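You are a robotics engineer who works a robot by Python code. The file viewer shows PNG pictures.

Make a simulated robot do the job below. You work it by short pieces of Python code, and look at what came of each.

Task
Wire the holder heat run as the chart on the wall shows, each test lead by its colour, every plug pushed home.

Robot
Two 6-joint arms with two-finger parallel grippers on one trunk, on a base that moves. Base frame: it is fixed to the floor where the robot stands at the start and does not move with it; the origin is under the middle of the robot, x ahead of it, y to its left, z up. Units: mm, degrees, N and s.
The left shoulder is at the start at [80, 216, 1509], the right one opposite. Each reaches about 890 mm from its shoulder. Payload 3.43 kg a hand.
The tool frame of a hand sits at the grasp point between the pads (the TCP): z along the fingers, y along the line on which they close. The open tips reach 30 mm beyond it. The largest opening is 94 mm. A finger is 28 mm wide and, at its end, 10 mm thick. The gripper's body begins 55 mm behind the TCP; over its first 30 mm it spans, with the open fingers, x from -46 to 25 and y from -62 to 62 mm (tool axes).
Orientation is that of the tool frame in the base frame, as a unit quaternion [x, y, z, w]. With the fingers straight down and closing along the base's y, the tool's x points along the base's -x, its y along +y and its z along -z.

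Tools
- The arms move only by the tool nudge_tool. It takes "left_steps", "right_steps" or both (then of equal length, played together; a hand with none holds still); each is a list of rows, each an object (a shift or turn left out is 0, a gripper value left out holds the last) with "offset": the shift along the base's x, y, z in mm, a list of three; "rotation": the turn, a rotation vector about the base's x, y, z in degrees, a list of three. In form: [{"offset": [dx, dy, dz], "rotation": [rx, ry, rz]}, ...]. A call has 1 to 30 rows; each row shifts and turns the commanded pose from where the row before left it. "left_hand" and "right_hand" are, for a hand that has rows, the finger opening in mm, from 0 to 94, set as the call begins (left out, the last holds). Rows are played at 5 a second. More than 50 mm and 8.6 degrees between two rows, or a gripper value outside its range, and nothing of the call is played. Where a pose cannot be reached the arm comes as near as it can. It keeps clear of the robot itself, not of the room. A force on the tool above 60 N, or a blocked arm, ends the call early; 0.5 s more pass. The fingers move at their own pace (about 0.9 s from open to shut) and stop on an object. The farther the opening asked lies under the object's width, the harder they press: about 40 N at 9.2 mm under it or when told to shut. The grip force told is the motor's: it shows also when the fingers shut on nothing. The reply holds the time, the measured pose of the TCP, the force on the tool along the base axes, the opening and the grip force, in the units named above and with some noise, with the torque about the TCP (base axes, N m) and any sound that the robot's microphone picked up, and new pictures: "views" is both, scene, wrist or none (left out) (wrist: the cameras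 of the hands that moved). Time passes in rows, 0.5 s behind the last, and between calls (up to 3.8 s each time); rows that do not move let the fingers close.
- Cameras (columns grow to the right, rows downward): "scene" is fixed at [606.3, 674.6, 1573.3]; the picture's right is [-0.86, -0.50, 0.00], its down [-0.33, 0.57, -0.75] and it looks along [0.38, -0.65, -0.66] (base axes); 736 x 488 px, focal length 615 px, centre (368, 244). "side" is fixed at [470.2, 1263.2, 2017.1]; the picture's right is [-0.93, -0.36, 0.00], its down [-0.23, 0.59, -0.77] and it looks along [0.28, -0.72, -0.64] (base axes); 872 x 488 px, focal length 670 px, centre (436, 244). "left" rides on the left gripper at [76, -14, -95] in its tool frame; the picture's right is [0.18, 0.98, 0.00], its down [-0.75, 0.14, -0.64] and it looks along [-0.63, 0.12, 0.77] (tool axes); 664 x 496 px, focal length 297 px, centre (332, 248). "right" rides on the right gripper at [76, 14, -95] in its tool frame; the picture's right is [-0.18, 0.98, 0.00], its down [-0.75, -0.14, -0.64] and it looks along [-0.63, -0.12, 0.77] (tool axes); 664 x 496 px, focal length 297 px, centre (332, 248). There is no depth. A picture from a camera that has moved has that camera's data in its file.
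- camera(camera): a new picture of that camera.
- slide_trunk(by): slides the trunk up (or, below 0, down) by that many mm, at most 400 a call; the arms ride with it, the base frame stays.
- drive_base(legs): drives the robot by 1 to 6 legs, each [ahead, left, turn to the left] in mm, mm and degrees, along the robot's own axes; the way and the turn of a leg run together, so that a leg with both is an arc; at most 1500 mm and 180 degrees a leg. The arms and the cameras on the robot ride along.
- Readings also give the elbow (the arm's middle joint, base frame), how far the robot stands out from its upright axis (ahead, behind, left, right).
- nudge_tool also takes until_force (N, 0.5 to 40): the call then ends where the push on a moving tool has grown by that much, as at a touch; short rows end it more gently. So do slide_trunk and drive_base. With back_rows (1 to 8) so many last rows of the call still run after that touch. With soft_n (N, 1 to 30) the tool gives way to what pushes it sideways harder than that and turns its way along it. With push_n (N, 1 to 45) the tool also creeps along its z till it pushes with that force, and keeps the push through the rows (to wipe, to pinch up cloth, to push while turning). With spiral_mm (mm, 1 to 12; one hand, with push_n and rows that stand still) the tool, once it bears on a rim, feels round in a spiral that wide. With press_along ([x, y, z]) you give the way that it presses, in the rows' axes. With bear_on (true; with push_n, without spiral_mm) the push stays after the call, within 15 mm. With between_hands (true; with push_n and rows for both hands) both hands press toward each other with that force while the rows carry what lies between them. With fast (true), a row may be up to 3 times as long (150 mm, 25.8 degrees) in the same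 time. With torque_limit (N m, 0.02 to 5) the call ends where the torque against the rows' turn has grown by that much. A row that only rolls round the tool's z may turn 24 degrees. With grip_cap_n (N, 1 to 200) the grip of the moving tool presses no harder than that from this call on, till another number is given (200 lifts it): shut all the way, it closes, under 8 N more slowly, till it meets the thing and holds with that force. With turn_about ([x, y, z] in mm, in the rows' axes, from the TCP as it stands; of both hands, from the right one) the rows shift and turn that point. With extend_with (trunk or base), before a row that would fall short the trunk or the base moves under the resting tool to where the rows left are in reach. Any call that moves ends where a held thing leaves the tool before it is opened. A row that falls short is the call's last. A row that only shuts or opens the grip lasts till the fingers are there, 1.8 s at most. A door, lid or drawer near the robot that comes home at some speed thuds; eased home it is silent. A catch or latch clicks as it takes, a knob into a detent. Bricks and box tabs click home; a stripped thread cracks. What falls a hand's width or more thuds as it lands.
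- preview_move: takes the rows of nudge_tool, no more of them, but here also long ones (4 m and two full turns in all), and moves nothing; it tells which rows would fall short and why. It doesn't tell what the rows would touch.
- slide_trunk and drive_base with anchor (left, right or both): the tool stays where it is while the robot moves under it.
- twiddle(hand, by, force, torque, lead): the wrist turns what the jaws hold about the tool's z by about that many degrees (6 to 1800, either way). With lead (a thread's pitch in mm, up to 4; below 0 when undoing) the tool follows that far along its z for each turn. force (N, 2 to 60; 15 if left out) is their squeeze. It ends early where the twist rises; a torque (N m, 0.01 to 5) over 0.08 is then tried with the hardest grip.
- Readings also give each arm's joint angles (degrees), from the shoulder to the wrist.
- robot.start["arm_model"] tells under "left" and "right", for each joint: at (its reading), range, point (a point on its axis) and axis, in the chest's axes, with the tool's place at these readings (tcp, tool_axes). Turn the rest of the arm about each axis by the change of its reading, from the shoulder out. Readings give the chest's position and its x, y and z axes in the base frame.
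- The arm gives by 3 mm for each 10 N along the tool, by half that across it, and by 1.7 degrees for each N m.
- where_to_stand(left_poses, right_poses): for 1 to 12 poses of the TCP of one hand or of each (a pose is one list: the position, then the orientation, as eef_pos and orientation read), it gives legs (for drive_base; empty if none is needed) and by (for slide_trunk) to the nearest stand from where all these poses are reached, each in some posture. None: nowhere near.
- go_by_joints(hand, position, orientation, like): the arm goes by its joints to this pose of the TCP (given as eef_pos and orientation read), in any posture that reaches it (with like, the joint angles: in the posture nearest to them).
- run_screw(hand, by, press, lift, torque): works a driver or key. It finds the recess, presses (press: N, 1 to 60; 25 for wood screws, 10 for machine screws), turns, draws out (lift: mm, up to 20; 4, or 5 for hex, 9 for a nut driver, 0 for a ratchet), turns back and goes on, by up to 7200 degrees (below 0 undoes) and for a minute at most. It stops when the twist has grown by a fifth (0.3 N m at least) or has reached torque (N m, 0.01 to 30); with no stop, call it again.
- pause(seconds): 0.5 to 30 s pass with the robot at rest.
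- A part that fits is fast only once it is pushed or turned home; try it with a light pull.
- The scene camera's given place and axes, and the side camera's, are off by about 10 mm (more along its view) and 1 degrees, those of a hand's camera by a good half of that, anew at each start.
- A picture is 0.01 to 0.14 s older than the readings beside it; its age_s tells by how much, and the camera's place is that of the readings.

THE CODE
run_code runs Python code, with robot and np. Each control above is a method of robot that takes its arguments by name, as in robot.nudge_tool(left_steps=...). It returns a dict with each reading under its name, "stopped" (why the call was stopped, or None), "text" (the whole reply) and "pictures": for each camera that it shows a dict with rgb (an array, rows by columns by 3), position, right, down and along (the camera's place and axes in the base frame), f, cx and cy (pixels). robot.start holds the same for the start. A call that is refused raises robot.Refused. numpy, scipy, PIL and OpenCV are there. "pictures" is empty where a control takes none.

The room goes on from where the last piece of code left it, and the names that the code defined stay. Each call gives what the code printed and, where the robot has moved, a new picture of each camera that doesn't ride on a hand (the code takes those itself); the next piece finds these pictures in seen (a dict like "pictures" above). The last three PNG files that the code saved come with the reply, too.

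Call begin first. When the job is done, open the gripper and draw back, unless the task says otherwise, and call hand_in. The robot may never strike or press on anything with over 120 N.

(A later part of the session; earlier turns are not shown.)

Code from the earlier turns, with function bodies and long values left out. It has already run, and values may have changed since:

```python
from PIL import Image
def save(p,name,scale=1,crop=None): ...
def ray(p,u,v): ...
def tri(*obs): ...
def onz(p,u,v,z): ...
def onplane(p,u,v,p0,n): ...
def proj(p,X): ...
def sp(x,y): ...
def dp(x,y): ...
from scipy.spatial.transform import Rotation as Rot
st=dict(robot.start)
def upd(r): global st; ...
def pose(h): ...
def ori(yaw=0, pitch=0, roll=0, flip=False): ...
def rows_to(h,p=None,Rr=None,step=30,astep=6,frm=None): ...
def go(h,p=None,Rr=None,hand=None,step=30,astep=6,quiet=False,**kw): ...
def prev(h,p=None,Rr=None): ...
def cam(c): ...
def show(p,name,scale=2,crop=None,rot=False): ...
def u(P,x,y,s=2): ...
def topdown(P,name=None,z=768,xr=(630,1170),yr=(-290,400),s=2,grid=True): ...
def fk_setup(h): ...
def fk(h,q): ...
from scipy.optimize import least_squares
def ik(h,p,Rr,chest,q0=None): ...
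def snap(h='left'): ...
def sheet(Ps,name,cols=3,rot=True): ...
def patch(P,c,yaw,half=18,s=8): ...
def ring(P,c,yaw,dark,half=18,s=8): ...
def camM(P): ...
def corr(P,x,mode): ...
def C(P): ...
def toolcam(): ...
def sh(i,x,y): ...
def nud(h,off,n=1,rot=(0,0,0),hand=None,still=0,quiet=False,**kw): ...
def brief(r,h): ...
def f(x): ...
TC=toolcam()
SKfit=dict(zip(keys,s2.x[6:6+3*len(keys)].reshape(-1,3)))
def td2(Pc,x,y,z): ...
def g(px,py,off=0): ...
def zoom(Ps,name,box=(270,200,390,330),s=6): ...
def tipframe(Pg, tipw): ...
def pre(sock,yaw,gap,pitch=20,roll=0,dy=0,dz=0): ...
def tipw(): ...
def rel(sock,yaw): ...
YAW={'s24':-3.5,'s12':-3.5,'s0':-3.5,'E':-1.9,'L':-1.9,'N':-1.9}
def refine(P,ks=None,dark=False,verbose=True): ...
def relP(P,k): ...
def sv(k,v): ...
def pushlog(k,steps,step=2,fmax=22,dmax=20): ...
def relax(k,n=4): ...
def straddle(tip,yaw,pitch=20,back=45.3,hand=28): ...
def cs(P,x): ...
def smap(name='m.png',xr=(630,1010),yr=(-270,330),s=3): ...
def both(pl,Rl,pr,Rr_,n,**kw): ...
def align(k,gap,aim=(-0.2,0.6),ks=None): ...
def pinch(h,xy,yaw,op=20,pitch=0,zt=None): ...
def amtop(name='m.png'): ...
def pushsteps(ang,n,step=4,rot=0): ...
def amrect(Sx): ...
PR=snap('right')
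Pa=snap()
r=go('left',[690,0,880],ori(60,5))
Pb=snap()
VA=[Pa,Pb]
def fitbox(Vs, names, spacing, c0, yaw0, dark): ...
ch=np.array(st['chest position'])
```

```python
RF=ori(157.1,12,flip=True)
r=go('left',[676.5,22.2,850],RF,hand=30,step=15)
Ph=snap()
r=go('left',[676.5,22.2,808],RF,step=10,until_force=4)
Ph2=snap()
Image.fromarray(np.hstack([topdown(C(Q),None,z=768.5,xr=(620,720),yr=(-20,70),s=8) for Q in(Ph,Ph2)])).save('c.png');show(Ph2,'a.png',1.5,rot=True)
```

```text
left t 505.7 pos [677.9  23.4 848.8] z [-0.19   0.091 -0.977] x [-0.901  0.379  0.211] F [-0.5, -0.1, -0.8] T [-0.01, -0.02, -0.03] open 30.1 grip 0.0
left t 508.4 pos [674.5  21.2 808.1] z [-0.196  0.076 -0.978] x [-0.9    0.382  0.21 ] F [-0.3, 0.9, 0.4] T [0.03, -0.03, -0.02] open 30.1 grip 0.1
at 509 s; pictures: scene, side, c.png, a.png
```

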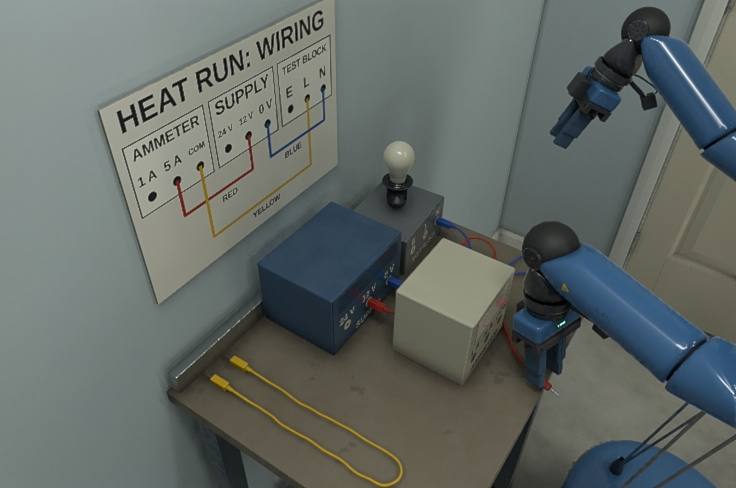

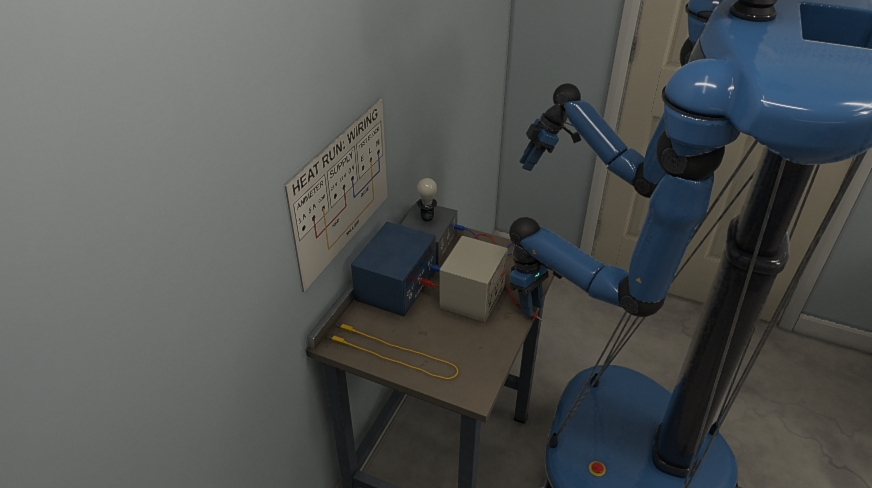

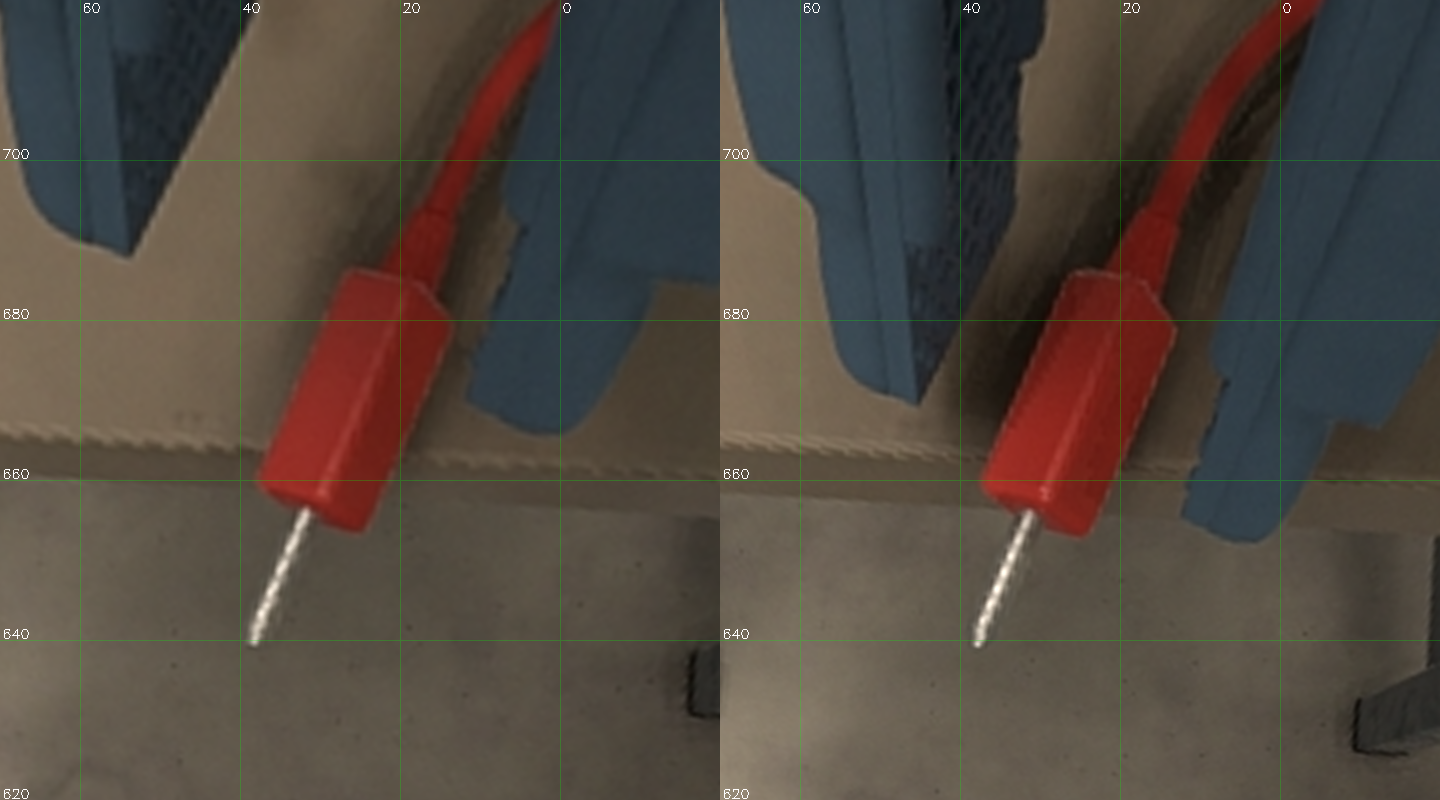

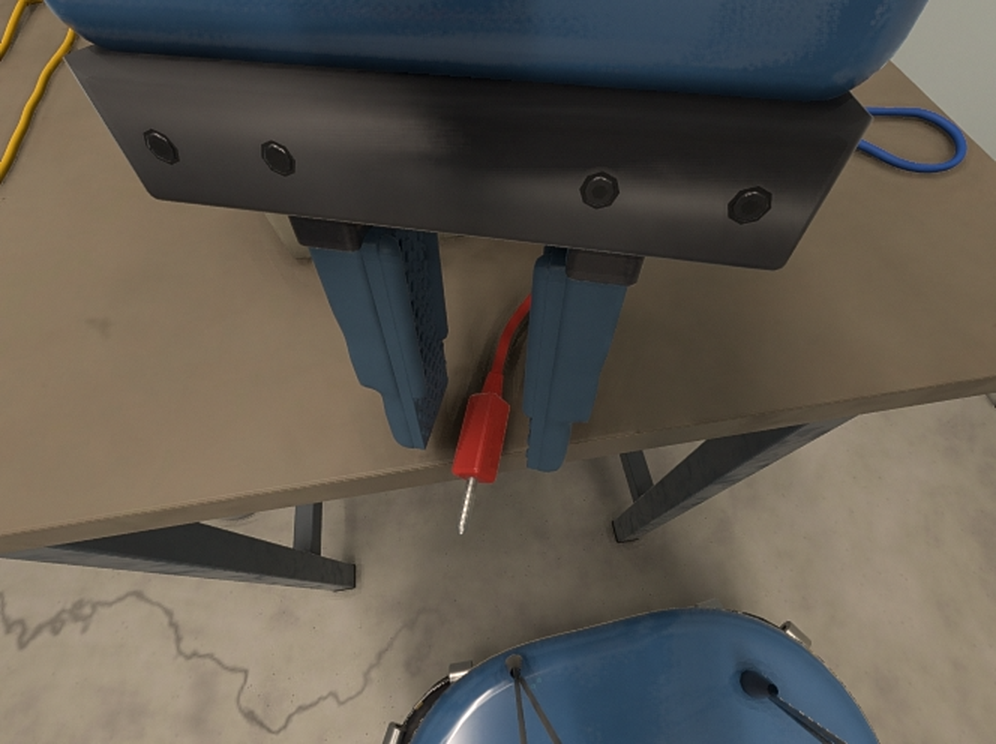

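```python
r=go('left',[677.3,22.0,801],RF,quiet=True)
r=nud('left',[0,0,-13],n=10,until_force=2.5)
r=nud('left',[0,0,0.4],quiet=True)
r=nud('left',[0,0,0],hand=0,still=4)
Pg=snap()
r=nud('left',[8,-3,15],n=3)
P=snap();zoom([Pg,P],'z1.png',box=(270,230,370,380),s=6)
Image.fromarray(topdown(C(Pg),None,z=768.5,xr=(620,720),yr=(-20,70),s=8)).save('c.png')
```

```text
left t 511.9 pos [679.   23.1 792.9] z [-0.194  0.086 -0.977] x [-0.901  0.379  0.212] F [-1.2, -0.4, 0.3] T [-0.06, -0.02, 0.01] open 30.1 grip 0.1
   > stopped in row 10 (left hand): the force on the tool changed by as much as was asked; the commanded pose now lies on the row's line, as far along as the tool got
left t 514.0 pos [679.4  21.9 792.1] z [-0.194  0.086 -0.977] x [-0.901  0.379  0.212] F [-0.1, -0.3, -0.1] T [-0.01, 0.01, -0.02] open 15.0 grip 40.5
   > left_mean force: [-0.18, -0.04, 0.7]
   > right_mean force: [0.05, 0.04, -0.08]
left t 515.5 pos [686.8  21.  806.2] z [-0.194  0.086 -0.977] x [-0.901  0.379  0.212] F [0.2, 0.2, 0.6] T [0.02, 0.01, 0.02] open 15.0 grip 40.3
at 516 s; pictures: scene, side, z1.png, c.png
```

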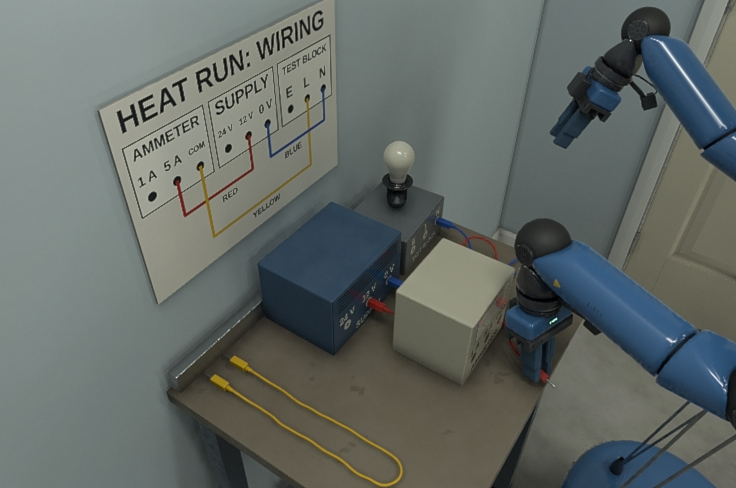

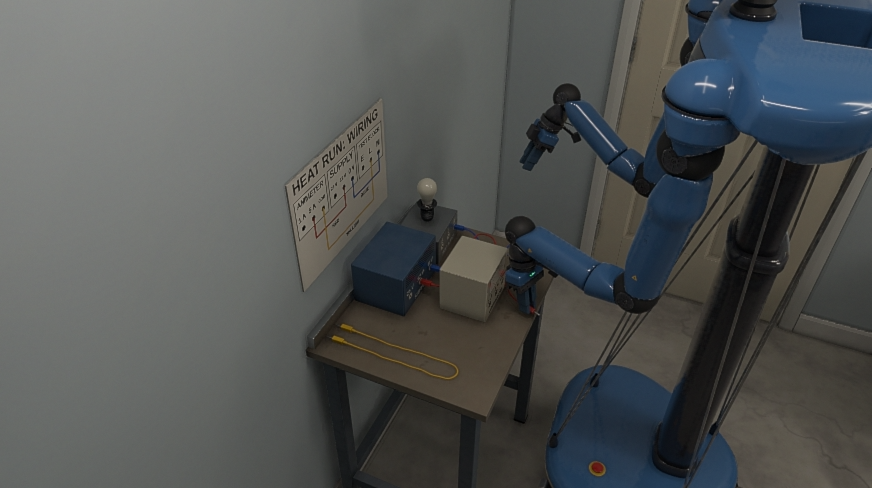

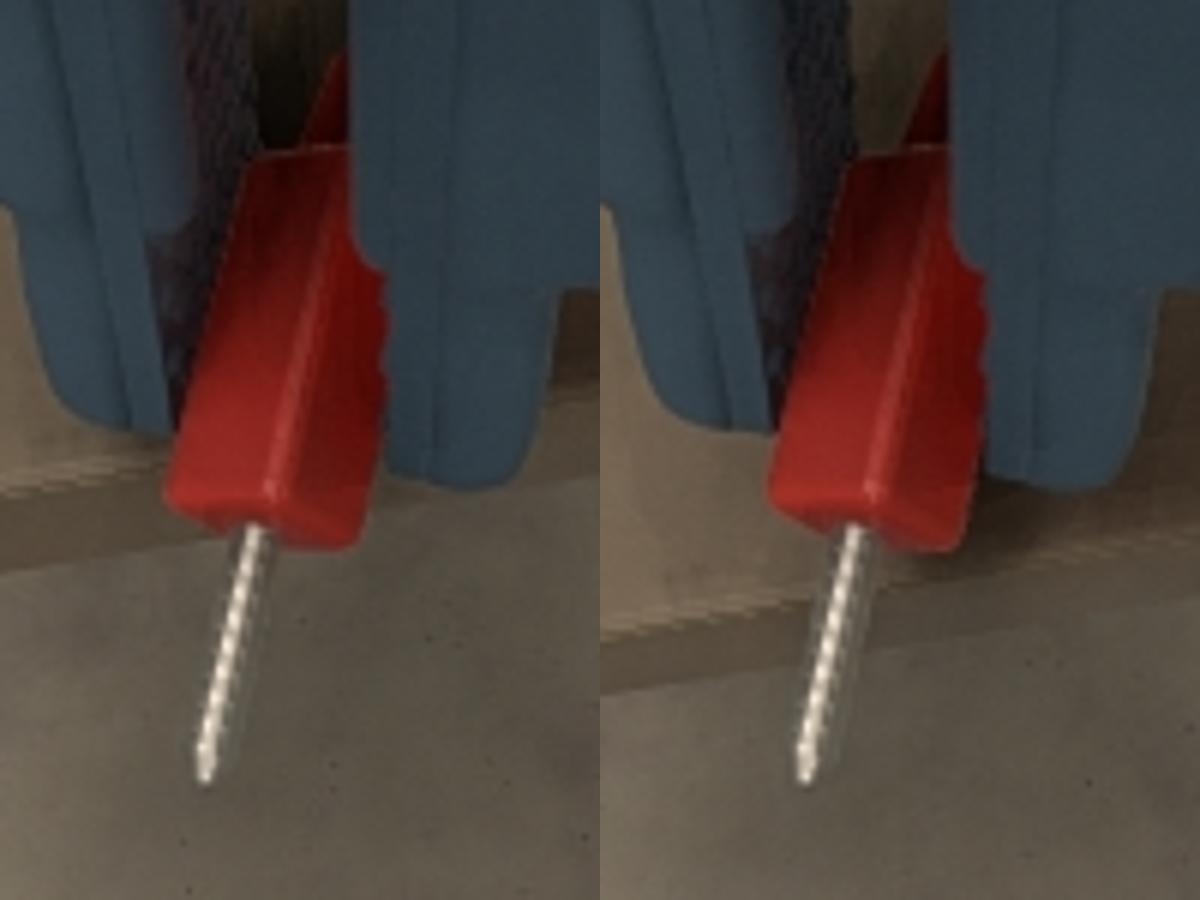

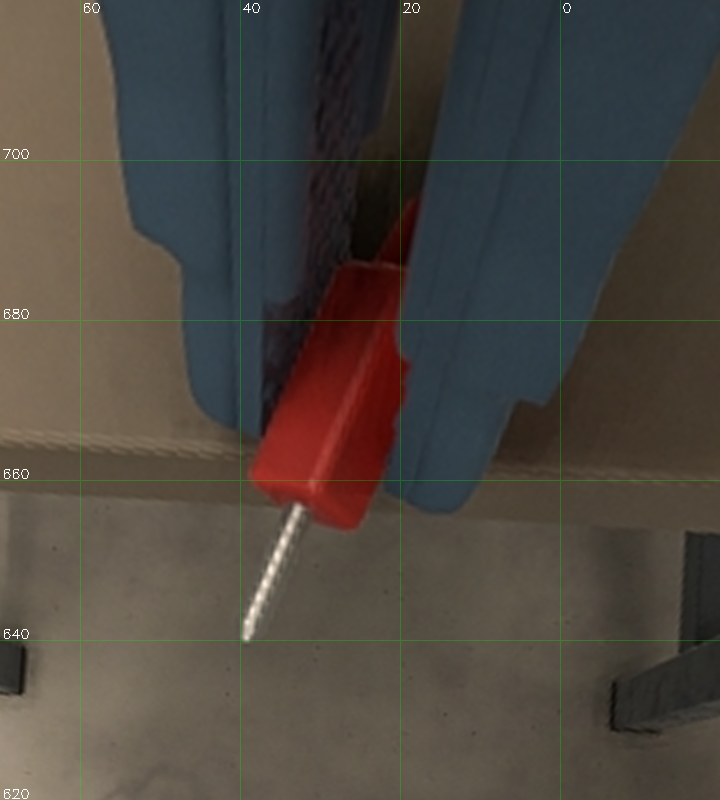

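```python
up=RF.inv().apply([0,0,1])
for hh in (-24.5,-23.5,-22.5):
    print(hh,onplane(*u(TC,270+204/6,230+785/6,1),up*hh,up),onplane(*u(TC,270+257/6,230+525/6,1),up*hh,up))
tipT=onplane(*u(TC,270+204/6,230+785/6,1),up*-23.5,up)
r=go('left',[690,25,850],RF,step=10,quiet=True)
for yw in (120,80,40,-3.1):
    r=go('left',[690,25,850],ori(yw,12,flip=True),astep=5,until_force=4)
    if r['stopped']: break
P=snap();show(P,'a.png',1.5,rot=True);zoom([Pg,P],'z1.png',box=(270,230,370,380),s=6);print(st['left_joint angles'])
```

```text
-24.5 [37.   0.8 32.9] [18.7  1.1 29. ]
-23.5 [37.3  0.7 32. ] [19.2  1.  28.1]
-22.5 [37.7  0.6 31. ] [19.6  0.8 27.2]
left t 519.4 pos [691.7  24.6 849.7] z [-0.108  0.179 -0.978] x [-0.495  0.843  0.209] F [-0.5, -0.1, -0.1] T [-0.03, 0.0, -0.01] open 15.0 grip 39.8
left t 521.7 pos [688.1  23.8 849.1] z [ 0.042  0.204 -0.978] x [0.17  0.963 0.208] F [0.1, -0.3, 0.6] T [-0.03, 0.04, 0.01] open 15.0 grip 40.0
left t 523.9 pos [690.3  24.5 850. ] z [ 0.161  0.134 -0.978] x [0.752 0.625 0.21 ] F [-0.1, 0.7, 0.1] T [-0.03, 0.03, 0.0] open 15.0 grip 40.0
left t 526.1 pos [689.7  26.8 850.6] z [ 0.209 -0.006 -0.978] x [ 0.976 -0.056  0.209] F [-0.4, 0.8, -0.6] T [0.02, -0.01, 0.03] open 15.0 grip 40.2
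[-26.5, -14.2, 0.0, 114.9, -5.0, -89.9, -156.9]
at 527 s; pictures: scene, side, a.png, z1.png
```

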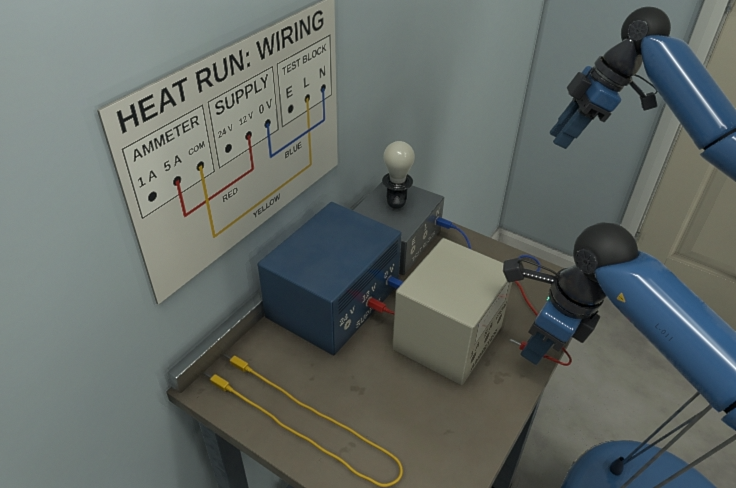

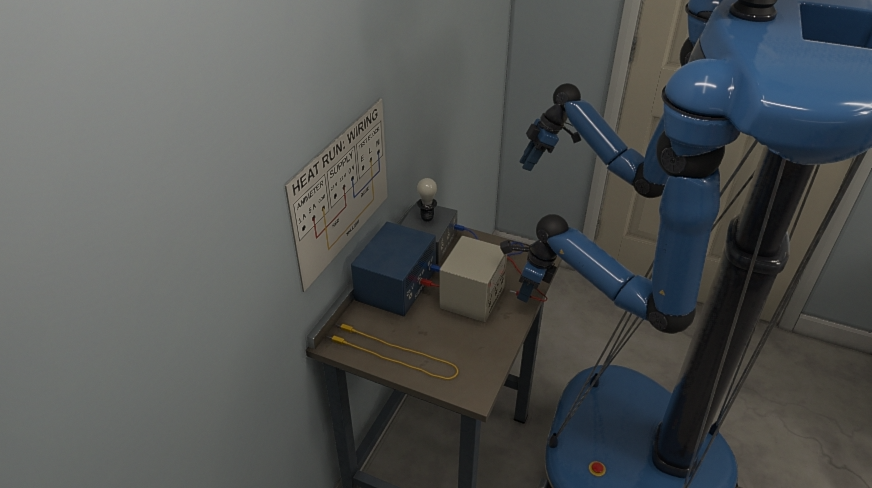

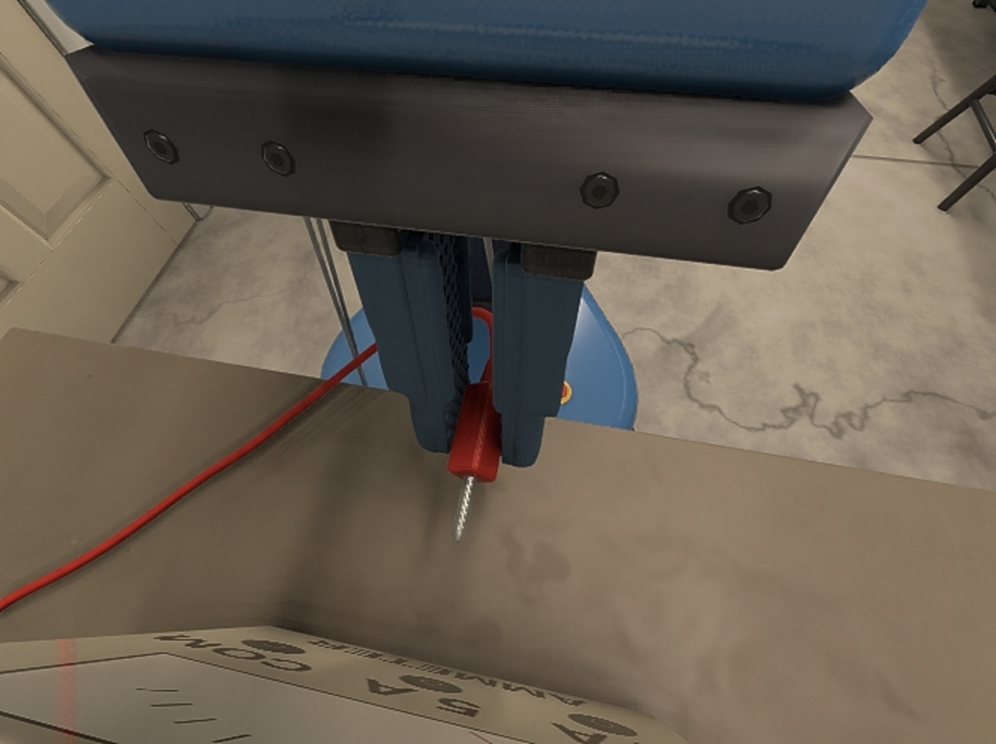

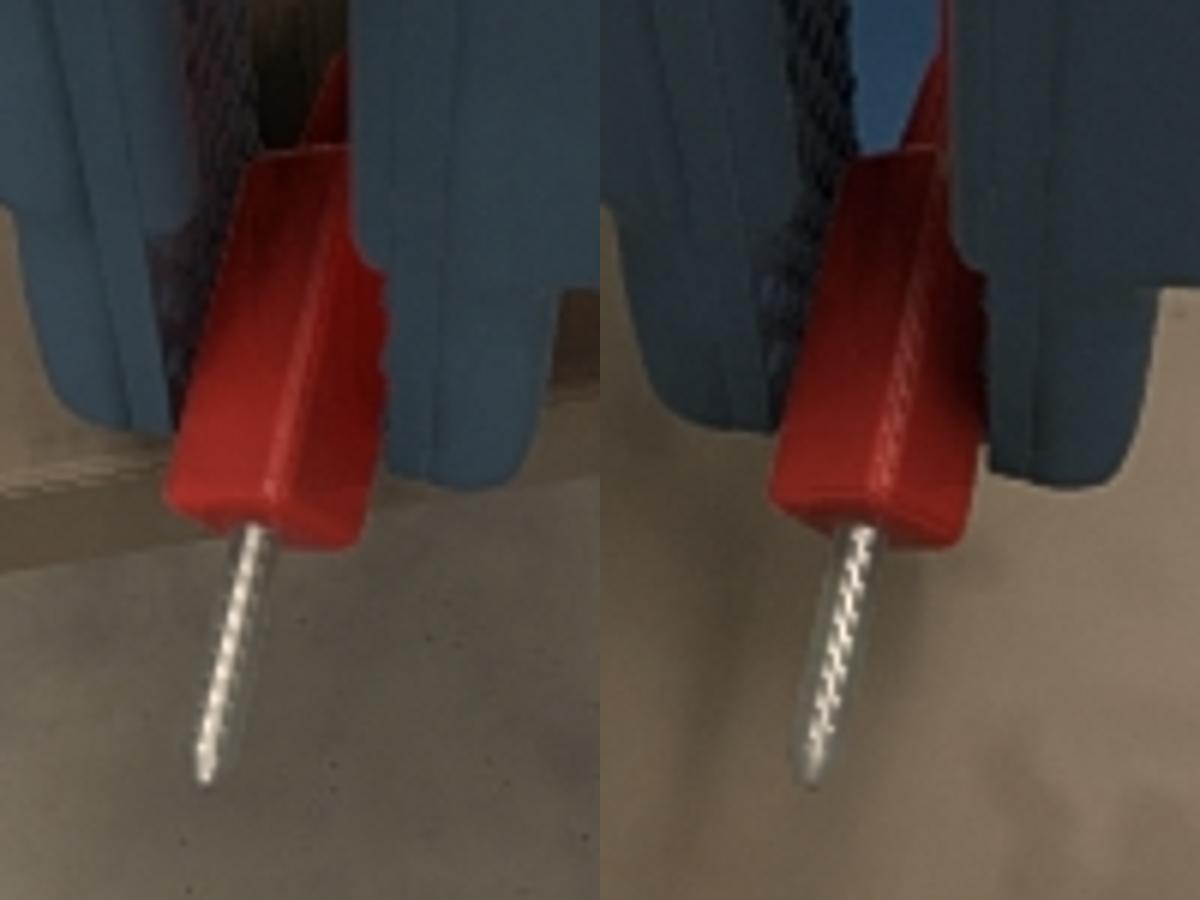

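```python
tipT=np.array([37.3,0.3,32.0])
prev('right',[848,-12,960],ori(87,30))
r=go('right',[830,-200,975],ori(80,30),hand=40,quiet=True)
r=go('right',[848,-12,950],ori(87,30),step=15,until_force=4)
r=nud('right',[0,0,-26],n=13,until_force=3)
r=upd(robot.nudge_tool(right_steps=[{'offset':[0,0,0]}]*6,push_n=15,press_along=[0,0,-1],bear_on=True));brief(r,'right')
```

```text
every row is in reach
right t 536.8 pos [850.2 -10.9 949.4] z [ 0.023  0.503 -0.864] x [-0.048 -0.863 -0.504] F [0.1, -0.7, -0.5] T [-0.04, 0.0, 0.01] open 39.8 grip 0.0
right t 539.5 pos [850.6 -11.6 933. ] z [ 0.025  0.504 -0.863] x [-0.048 -0.862 -0.505] F [0.1, 0.3, 0.8] T [0.02, -0.01, -0.02] open 39.8 grip 0.0
   > stopped in row 11 (right hand): the force on the tool changed by as much as was asked; the commanded pose now lies on the row's line, as far along as the tool got
right t 540.8 pos [851.  -11.5 932.9] z [ 0.029  0.508 -0.861] x [-0.046 -0.859 -0.509] F [-2.8, -0.6, 14.2] T [0.01, 0.12, -0.05] open 39.7 grip 0.2
   > left_mean force: [-0.16, -0.01, -0.29]
   > right_mean force: [-1.3, -1.62, 12.24]
   > right_still pressing with: 15
at 541 s; pictures: scene, side
```

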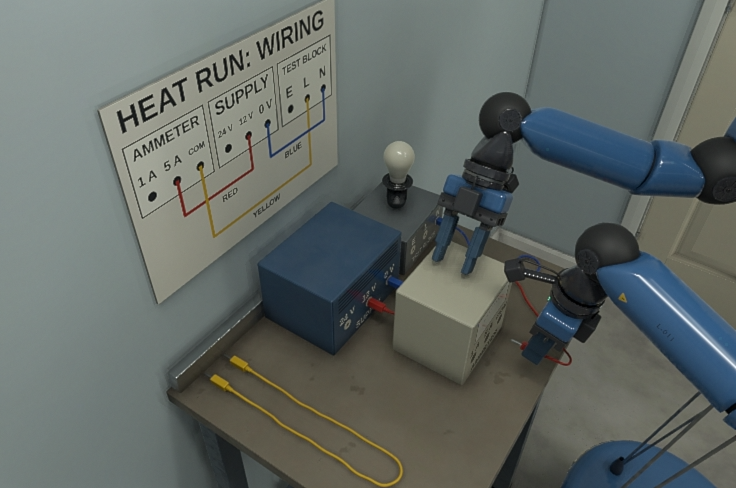

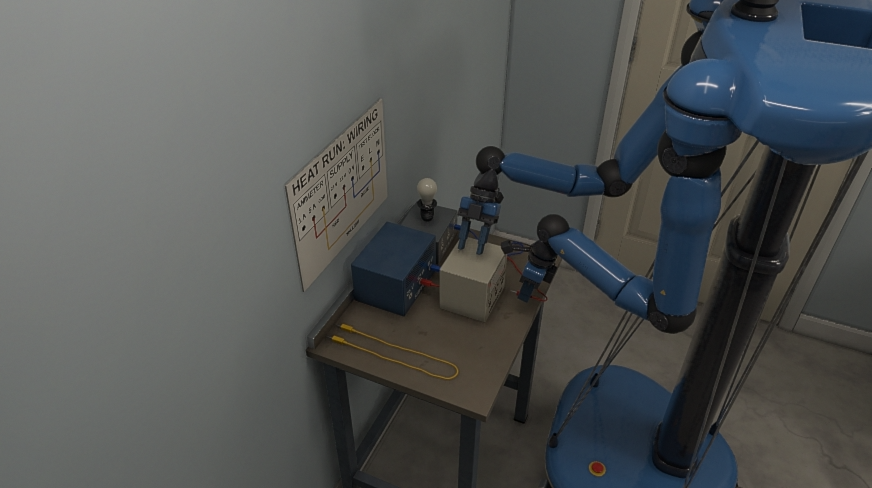

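```python
RI=ori(-3.1,12,flip=True)
def preR(k,gap,Rr,dy=0,dz=0): return SKfit[k]+sv(k,[-gap,dy,dz])-Rr.apply(tipT)
r=go('left',preR('a5',38,RI,dz=.5),RI,step=8,until_force=4,quiet=True)
P=snap();Q=refine(P,['a1','a5','com']);print(relP(Q,'a5'),relP(P,'a5'));show(P,'a.png',1.5,rot=True)
e=relP(Q,'a5');r=nud('left',sv('a5',[0,-e[1],0.5-e[2]]),quiet=True)
es=[]
for i in range(6):
    r=nud('left',sv('a5',[5.3,0,0]),n=2,until_force=4,quiet=True);P=snap();es.append(relP(P,'a5'));print(es[-1],st['left_mean force'])
    if r['stopped']: print(r['stopped']);break
print(np.mean(es,0))
```

```text
rings ['a5', 'com'] corr [ 0.8   1.38 -0.2   0.01 -0.   -0.01] res 0.08
[-34.86   1.42   2.41] [-35.59  -0.     2.61]
[-29.86  -0.39  -0.79] [0.13, 0.27, 0.03]
[-25.86  -0.28  -0.69] [0.04, -0.2, -0.19]
[-18.96  -0.    -0.49] [-0.01, 0.23, 0.08]
[-13.99   0.67  -1.59] [-0.05, -0.1, 0.47]
[-9.97  0.2   0.01] [0.19, -0.06, 0.22]
[-4.6  -0.91  0.51] [0.14, 0.43, -0.36]
[-17.20666667  -0.11833333  -0.50666667]
at 551 s; pictures: scene, side, a.png
```

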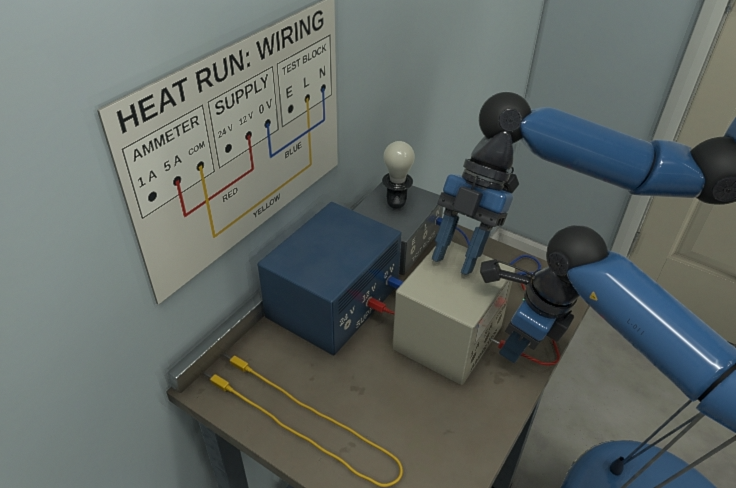

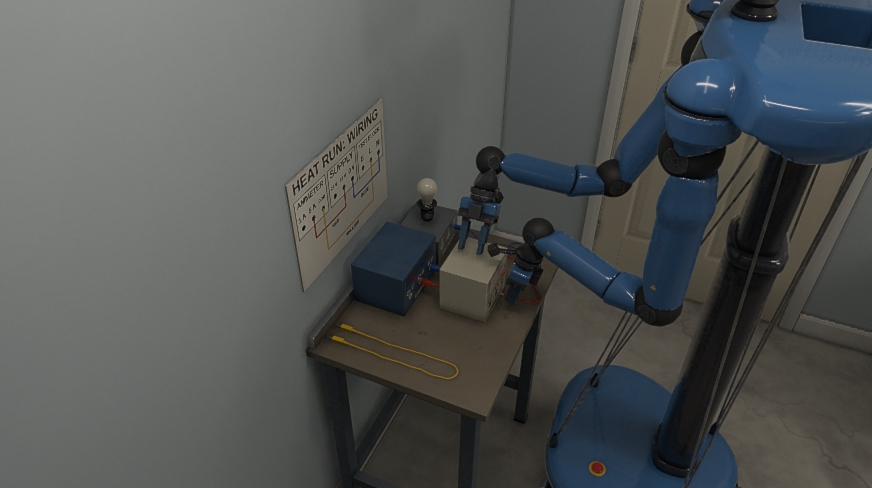

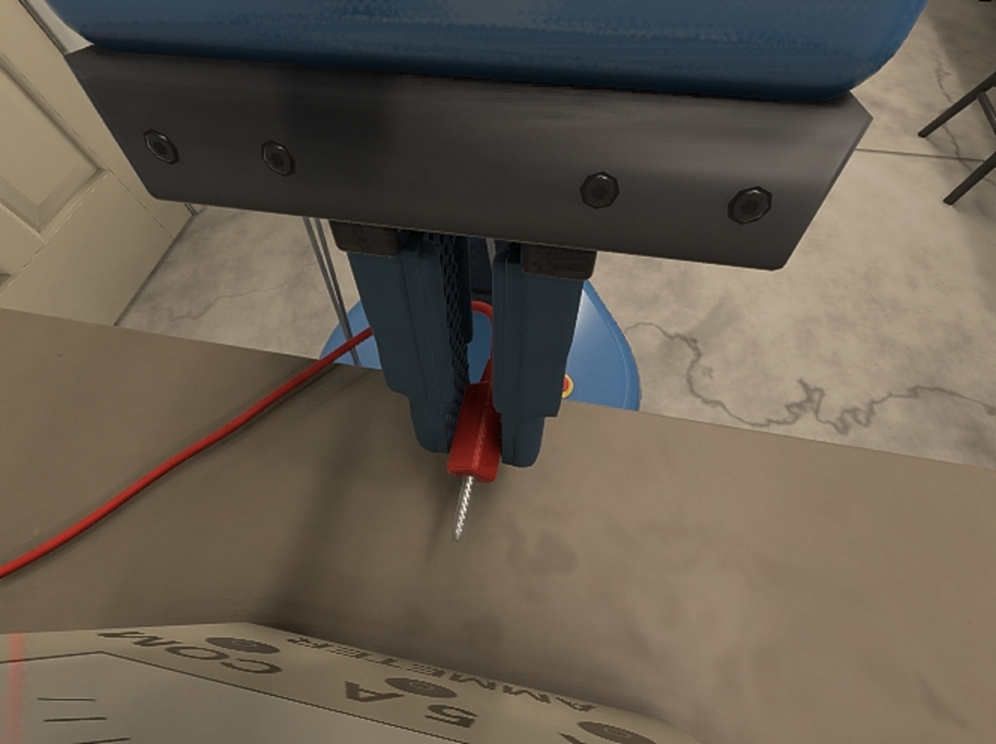

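```python
r=nud('left',sv('a5',[0,0,0.6]),quiet=True)
r=nud('left',sv('a5',[10,0,0]),n=10,until_force=4)
P=snap();print(relP(P,'a5'),st['left_mean force'],st['right_mean force'])
S=cam('scene');save(S,'s.png',8,(460,300,580,390))
```

```text
left t 554.1 pos [731.   21.3 829. ] z [ 0.205 -0.003 -0.979] x [ 0.977 -0.052  0.205] F [-2.3, 0.4, -0.5] T [0.07, 0.06, 0.03] open 14.9 grip 40.4
   > right_still pressing with: 15
[ 4.55 -0.42 -1.28] [-1.98, 2.16, -0.46] [-1.45, -1.52, 14.42]
at 555 s; pictures: scene, side, s.png
```

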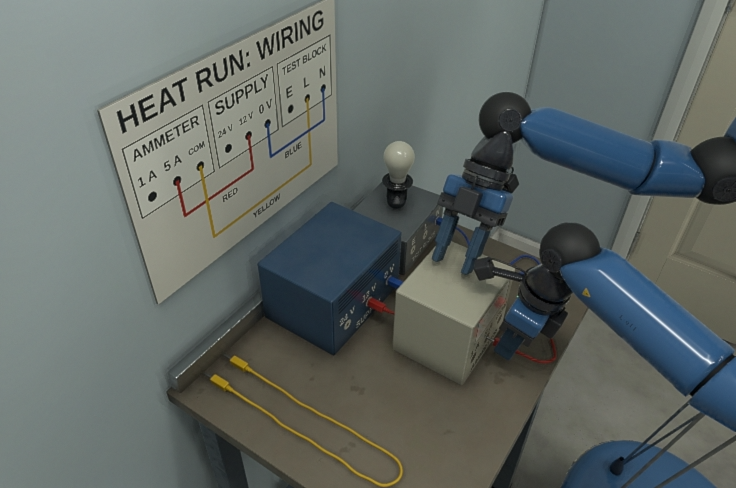

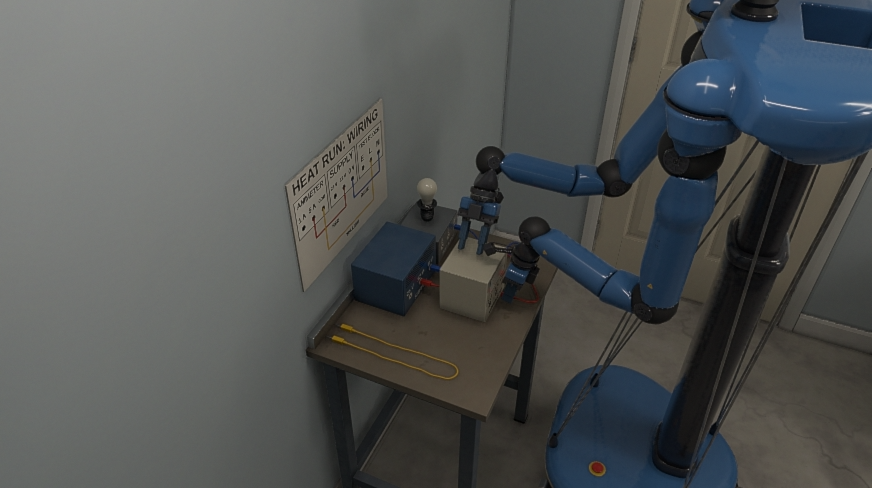

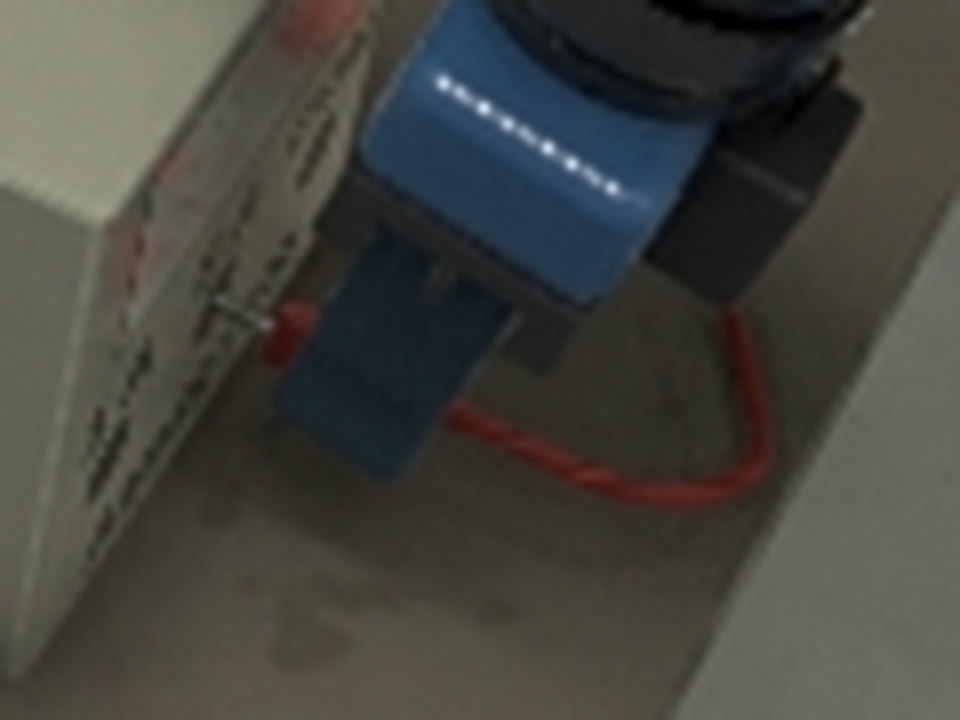

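```python
def pushlog2(k,steps,step=2,fmax=16,ks=None):
    snapped=False
    for i in range(steps):
        F=Rot.from_euler('z',-YAW[k],degrees=True).apply(st['left_mean force'])
        r=nud('left',sv(k,[step,np.clip(F[1]*.1,-.4,.4),0]),n=2,still=2,quiet=True)
        P=snap();e=relP(refine(P,ks,verbose=False) if ks else P,k);F=Rot.from_euler('z',-YAW[k],degrees=True).apply(st['left_mean force'])
        ex=[l for l in r['text'].split('\n') if 'heard' in l or 'stopped' in l or 'reach' in l]
        snapped|=any('snap' in l for l in ex)
        print(e.round(1),F.round(1),st['left_opening'],'R',st['right_mean force'],ex)
        if -F[0]>(fmax if snapped else 19) or e[0]>20 or r['stopped']: break
    return P
P=pushlog2('a5',13,fmax=15)
S=cam('scene');save(S,'s.png',8,(460,300,580,390))
```

```text
[ 5.6 -0.5 -1. ] [-4.2  0.5 -2.2] 14.9 R [-1.53, -0.99, 14.15] []
[ 7.   0.  -0.5] [-3.3 -0.2 -0.6] 14.9 R [-1.31, -1.18, 14.37] []
[10.4  0.7 -1.4] [-3.2 -0.  -1. ] 14.9 R [-0.94, -1.14, 13.62] []
[11.6 -1.1 -1.8] [-6.   0.7 -0.5] 14.9 R [0.32, -2.54, 15.56] []
[12.6 -0.6 -1. ] [-8.3  0.6  0. ] 14.9 R [0.69, -2.61, 15.19] []
[13.6 -0.5 -1.5] [-9.8  0.9  0.1] 14.9 R [0.85, -2.71, 14.59] []
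[14.9 -0.2 -1.7] [-9.   0.3  0.2] 14.9 R [1.08, -2.29, 14.66] []
[16.9  0.3 -0.4] [-11.6  -0.1   1.1] 14.9 R [1.81, -2.46, 14.0] ['heard: snap']
[17.   0.3 -0.3] [-15.1   0.8   1.5] 14.9 R [2.57, -2.62, 14.62] []
at 567 s; pictures: scene, side, s.png
```

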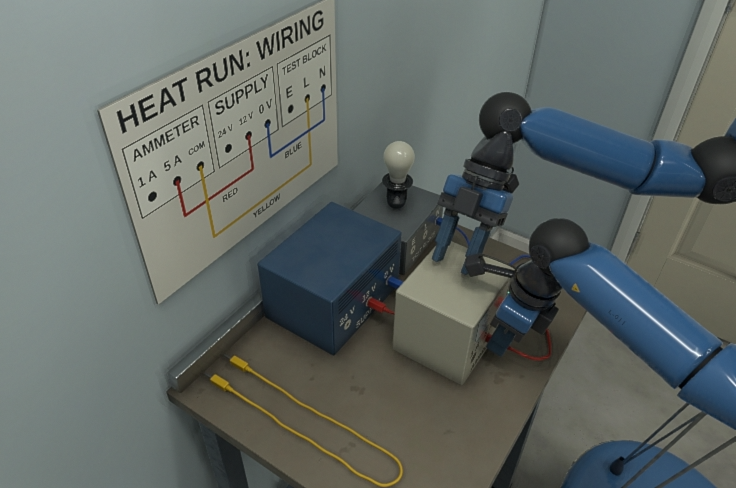

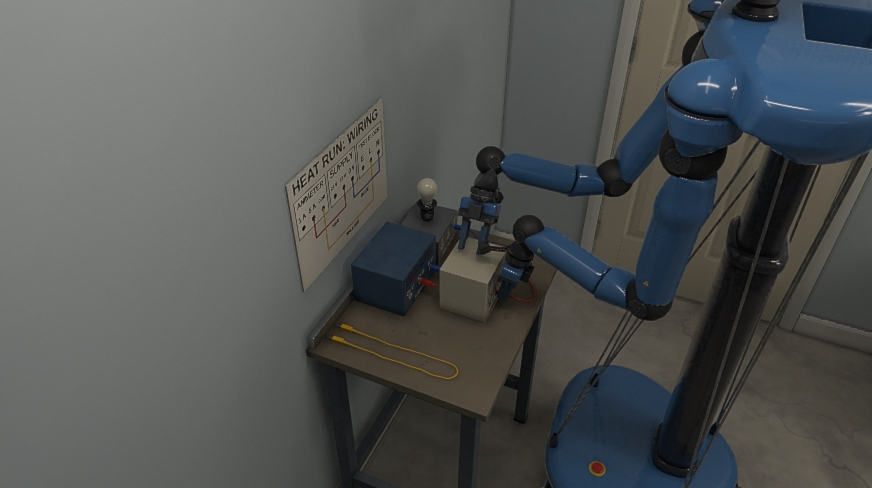

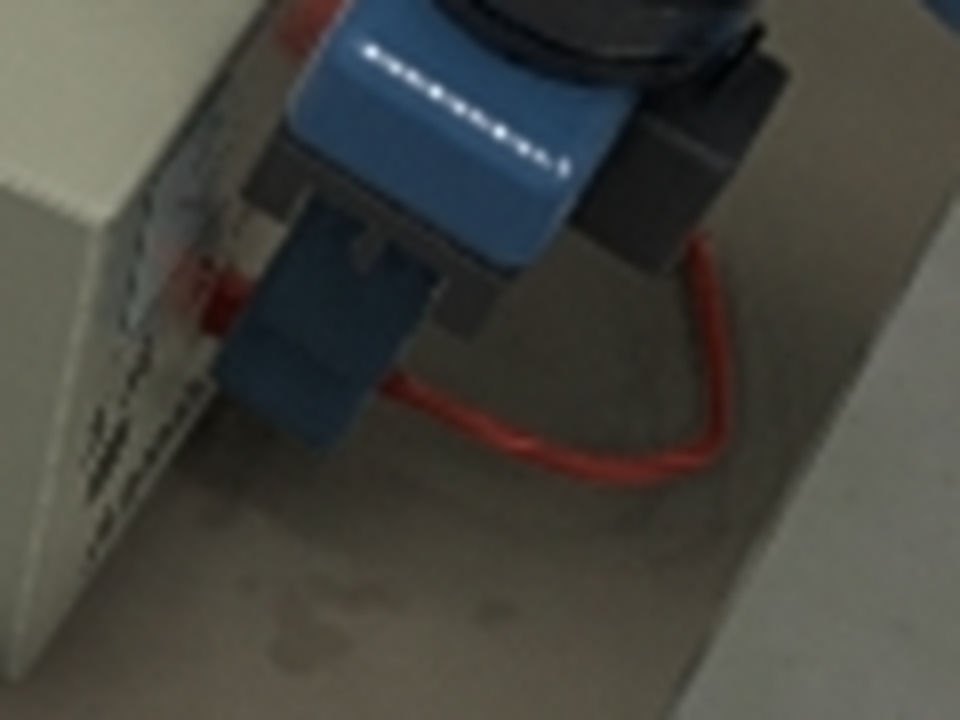

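```python
P=pushlog2('a5',1,step=1.5)
relax('a5',3)
r=nud('left',[0,0,0],hand=32,still=3,quiet=True)
r=nud('left',[-35,0,45],n=6,until_force=4)
r=nud('right',[0,-10,40],n=5)
r=go('right',[820,-330,980],ori(60,30),quiet=True)
r=go('left',[680,60,900],ori(-3,8,flip=True),quiet=True)
r=go('left',[680,60,900],ori(-90,10),quiet=True)
r=go('left',[680,60,900],ori(-10,20),hand=94)
P=snap();show(P,'a.png',2,rot=True)
```

```text
[16.9  0.2 -0.6] [-19.3  -1.2   2.1] 14.9 R [2.93, -2.55, 14.84] []
relax [-2.68, -0.5, -4.15]
relax [-3.07, 0.48, -1.49]
relax [-1.27, 1.92, -1.72]
left t 576.0 pos [708.4  21.2 875.8] z [ 0.209 -0.005 -0.978] x [ 0.977 -0.052  0.209] F [0.4, -0.4, 0.5] T [-0.03, -0.04, 0.0] open 31.9 grip 0.1
   > right_still pressing with: 15
right t 577.3 pos [849.7 -19.7 965.4] z [ 0.027  0.5   -0.866] x [-0.047 -0.865 -0.5  ] F [0.4, 0.1, 0.4] T [-0.01, 0.0, 0.02] open 39.5 grip 0.1
left t 588.4 pos [679.8  59.9 900.2] z [ 0.333 -0.062 -0.941] x [-0.926  0.169 -0.338] F [-1.2, -0.5, 0.4] T [0.0, 0.01, -0.02] open 93.4 grip 0.1
at 589 s; pictures: scene, side, a.png
```

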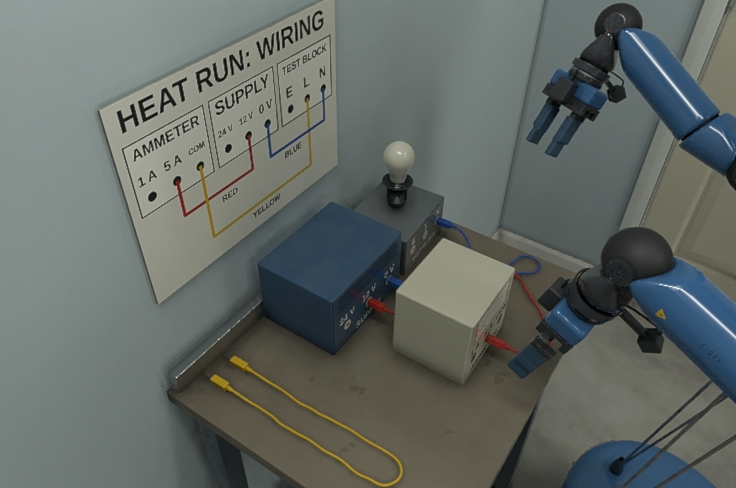

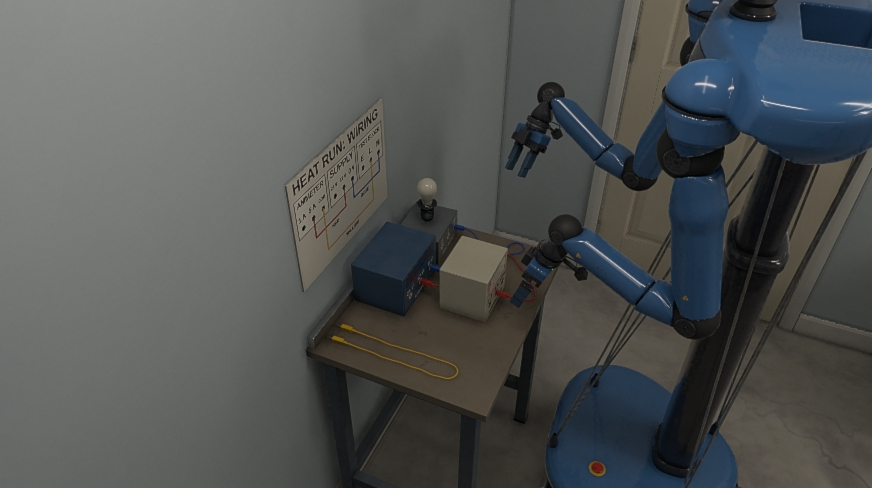

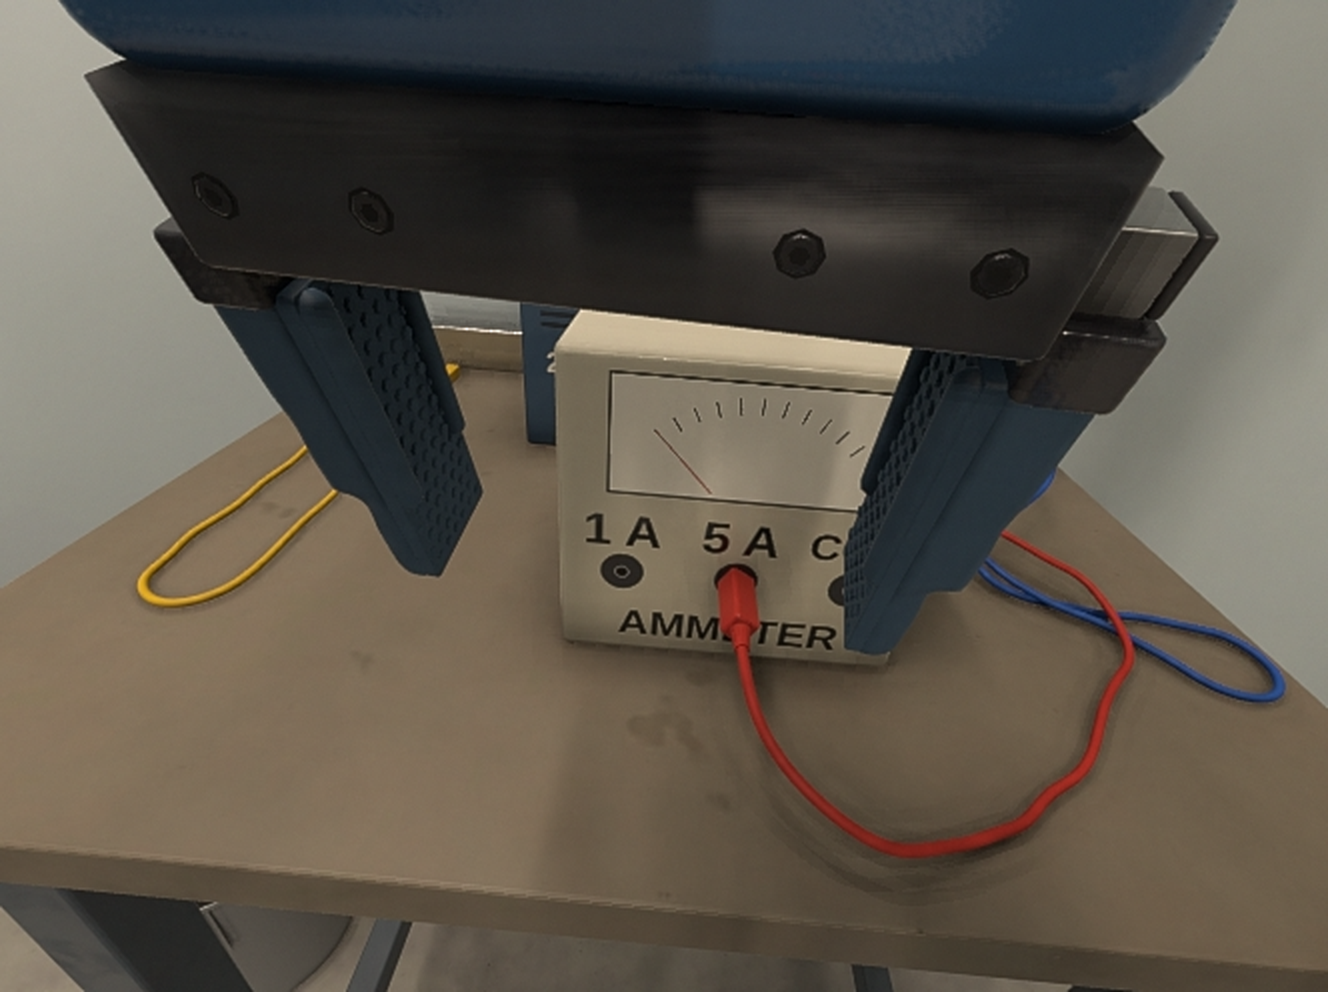

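```python
r=go('left',[760,230,940],ori(-2,22),hand=34,quiet=True)
r=go('left',[940,250,990],ori(-2,25),quiet=True)
r=go('right',[800,-400,1010],ori(40,35),quiet=True)
r=upd(robot.slide_trunk(by=-130));print(r['chest position'],r['left_eef_pos'],r['right_eef_pos'])
prev('left',[1075,245,850],ori(-2,20))
r=go('left',[1075,245,850],ori(-2,20),step=15,until_force=4)
P=snap();show(P,'a.png',1.5,rot=True);topdown(C(P),'b.png',z=768.5,xr=(1050,1150),yr=(210,320),s=9)
print(st['left_joint angles'],st['left_elbow'])
```

```text
[329.5, -70.4, 1258.6] [939.5, 247.6, 858.4] [800.7, -400.1, 880.9]
every row is in reach
left t 602.0 pos [1075.9  246.4  851.3] z [ 0.339 -0.017 -0.941] x [-0.94   0.027 -0.339] F [-0.9, 0.7, 0.5] T [0.03, -0.03, -0.02] open 33.8 grip 0.0
[10.0, 45.7, 0.0, 53.2, 4.3, -79.3, -11.7] [689.4, 193.3, 1034.8]
at 603 s; pictures: scene, side, a.png, b.png
```

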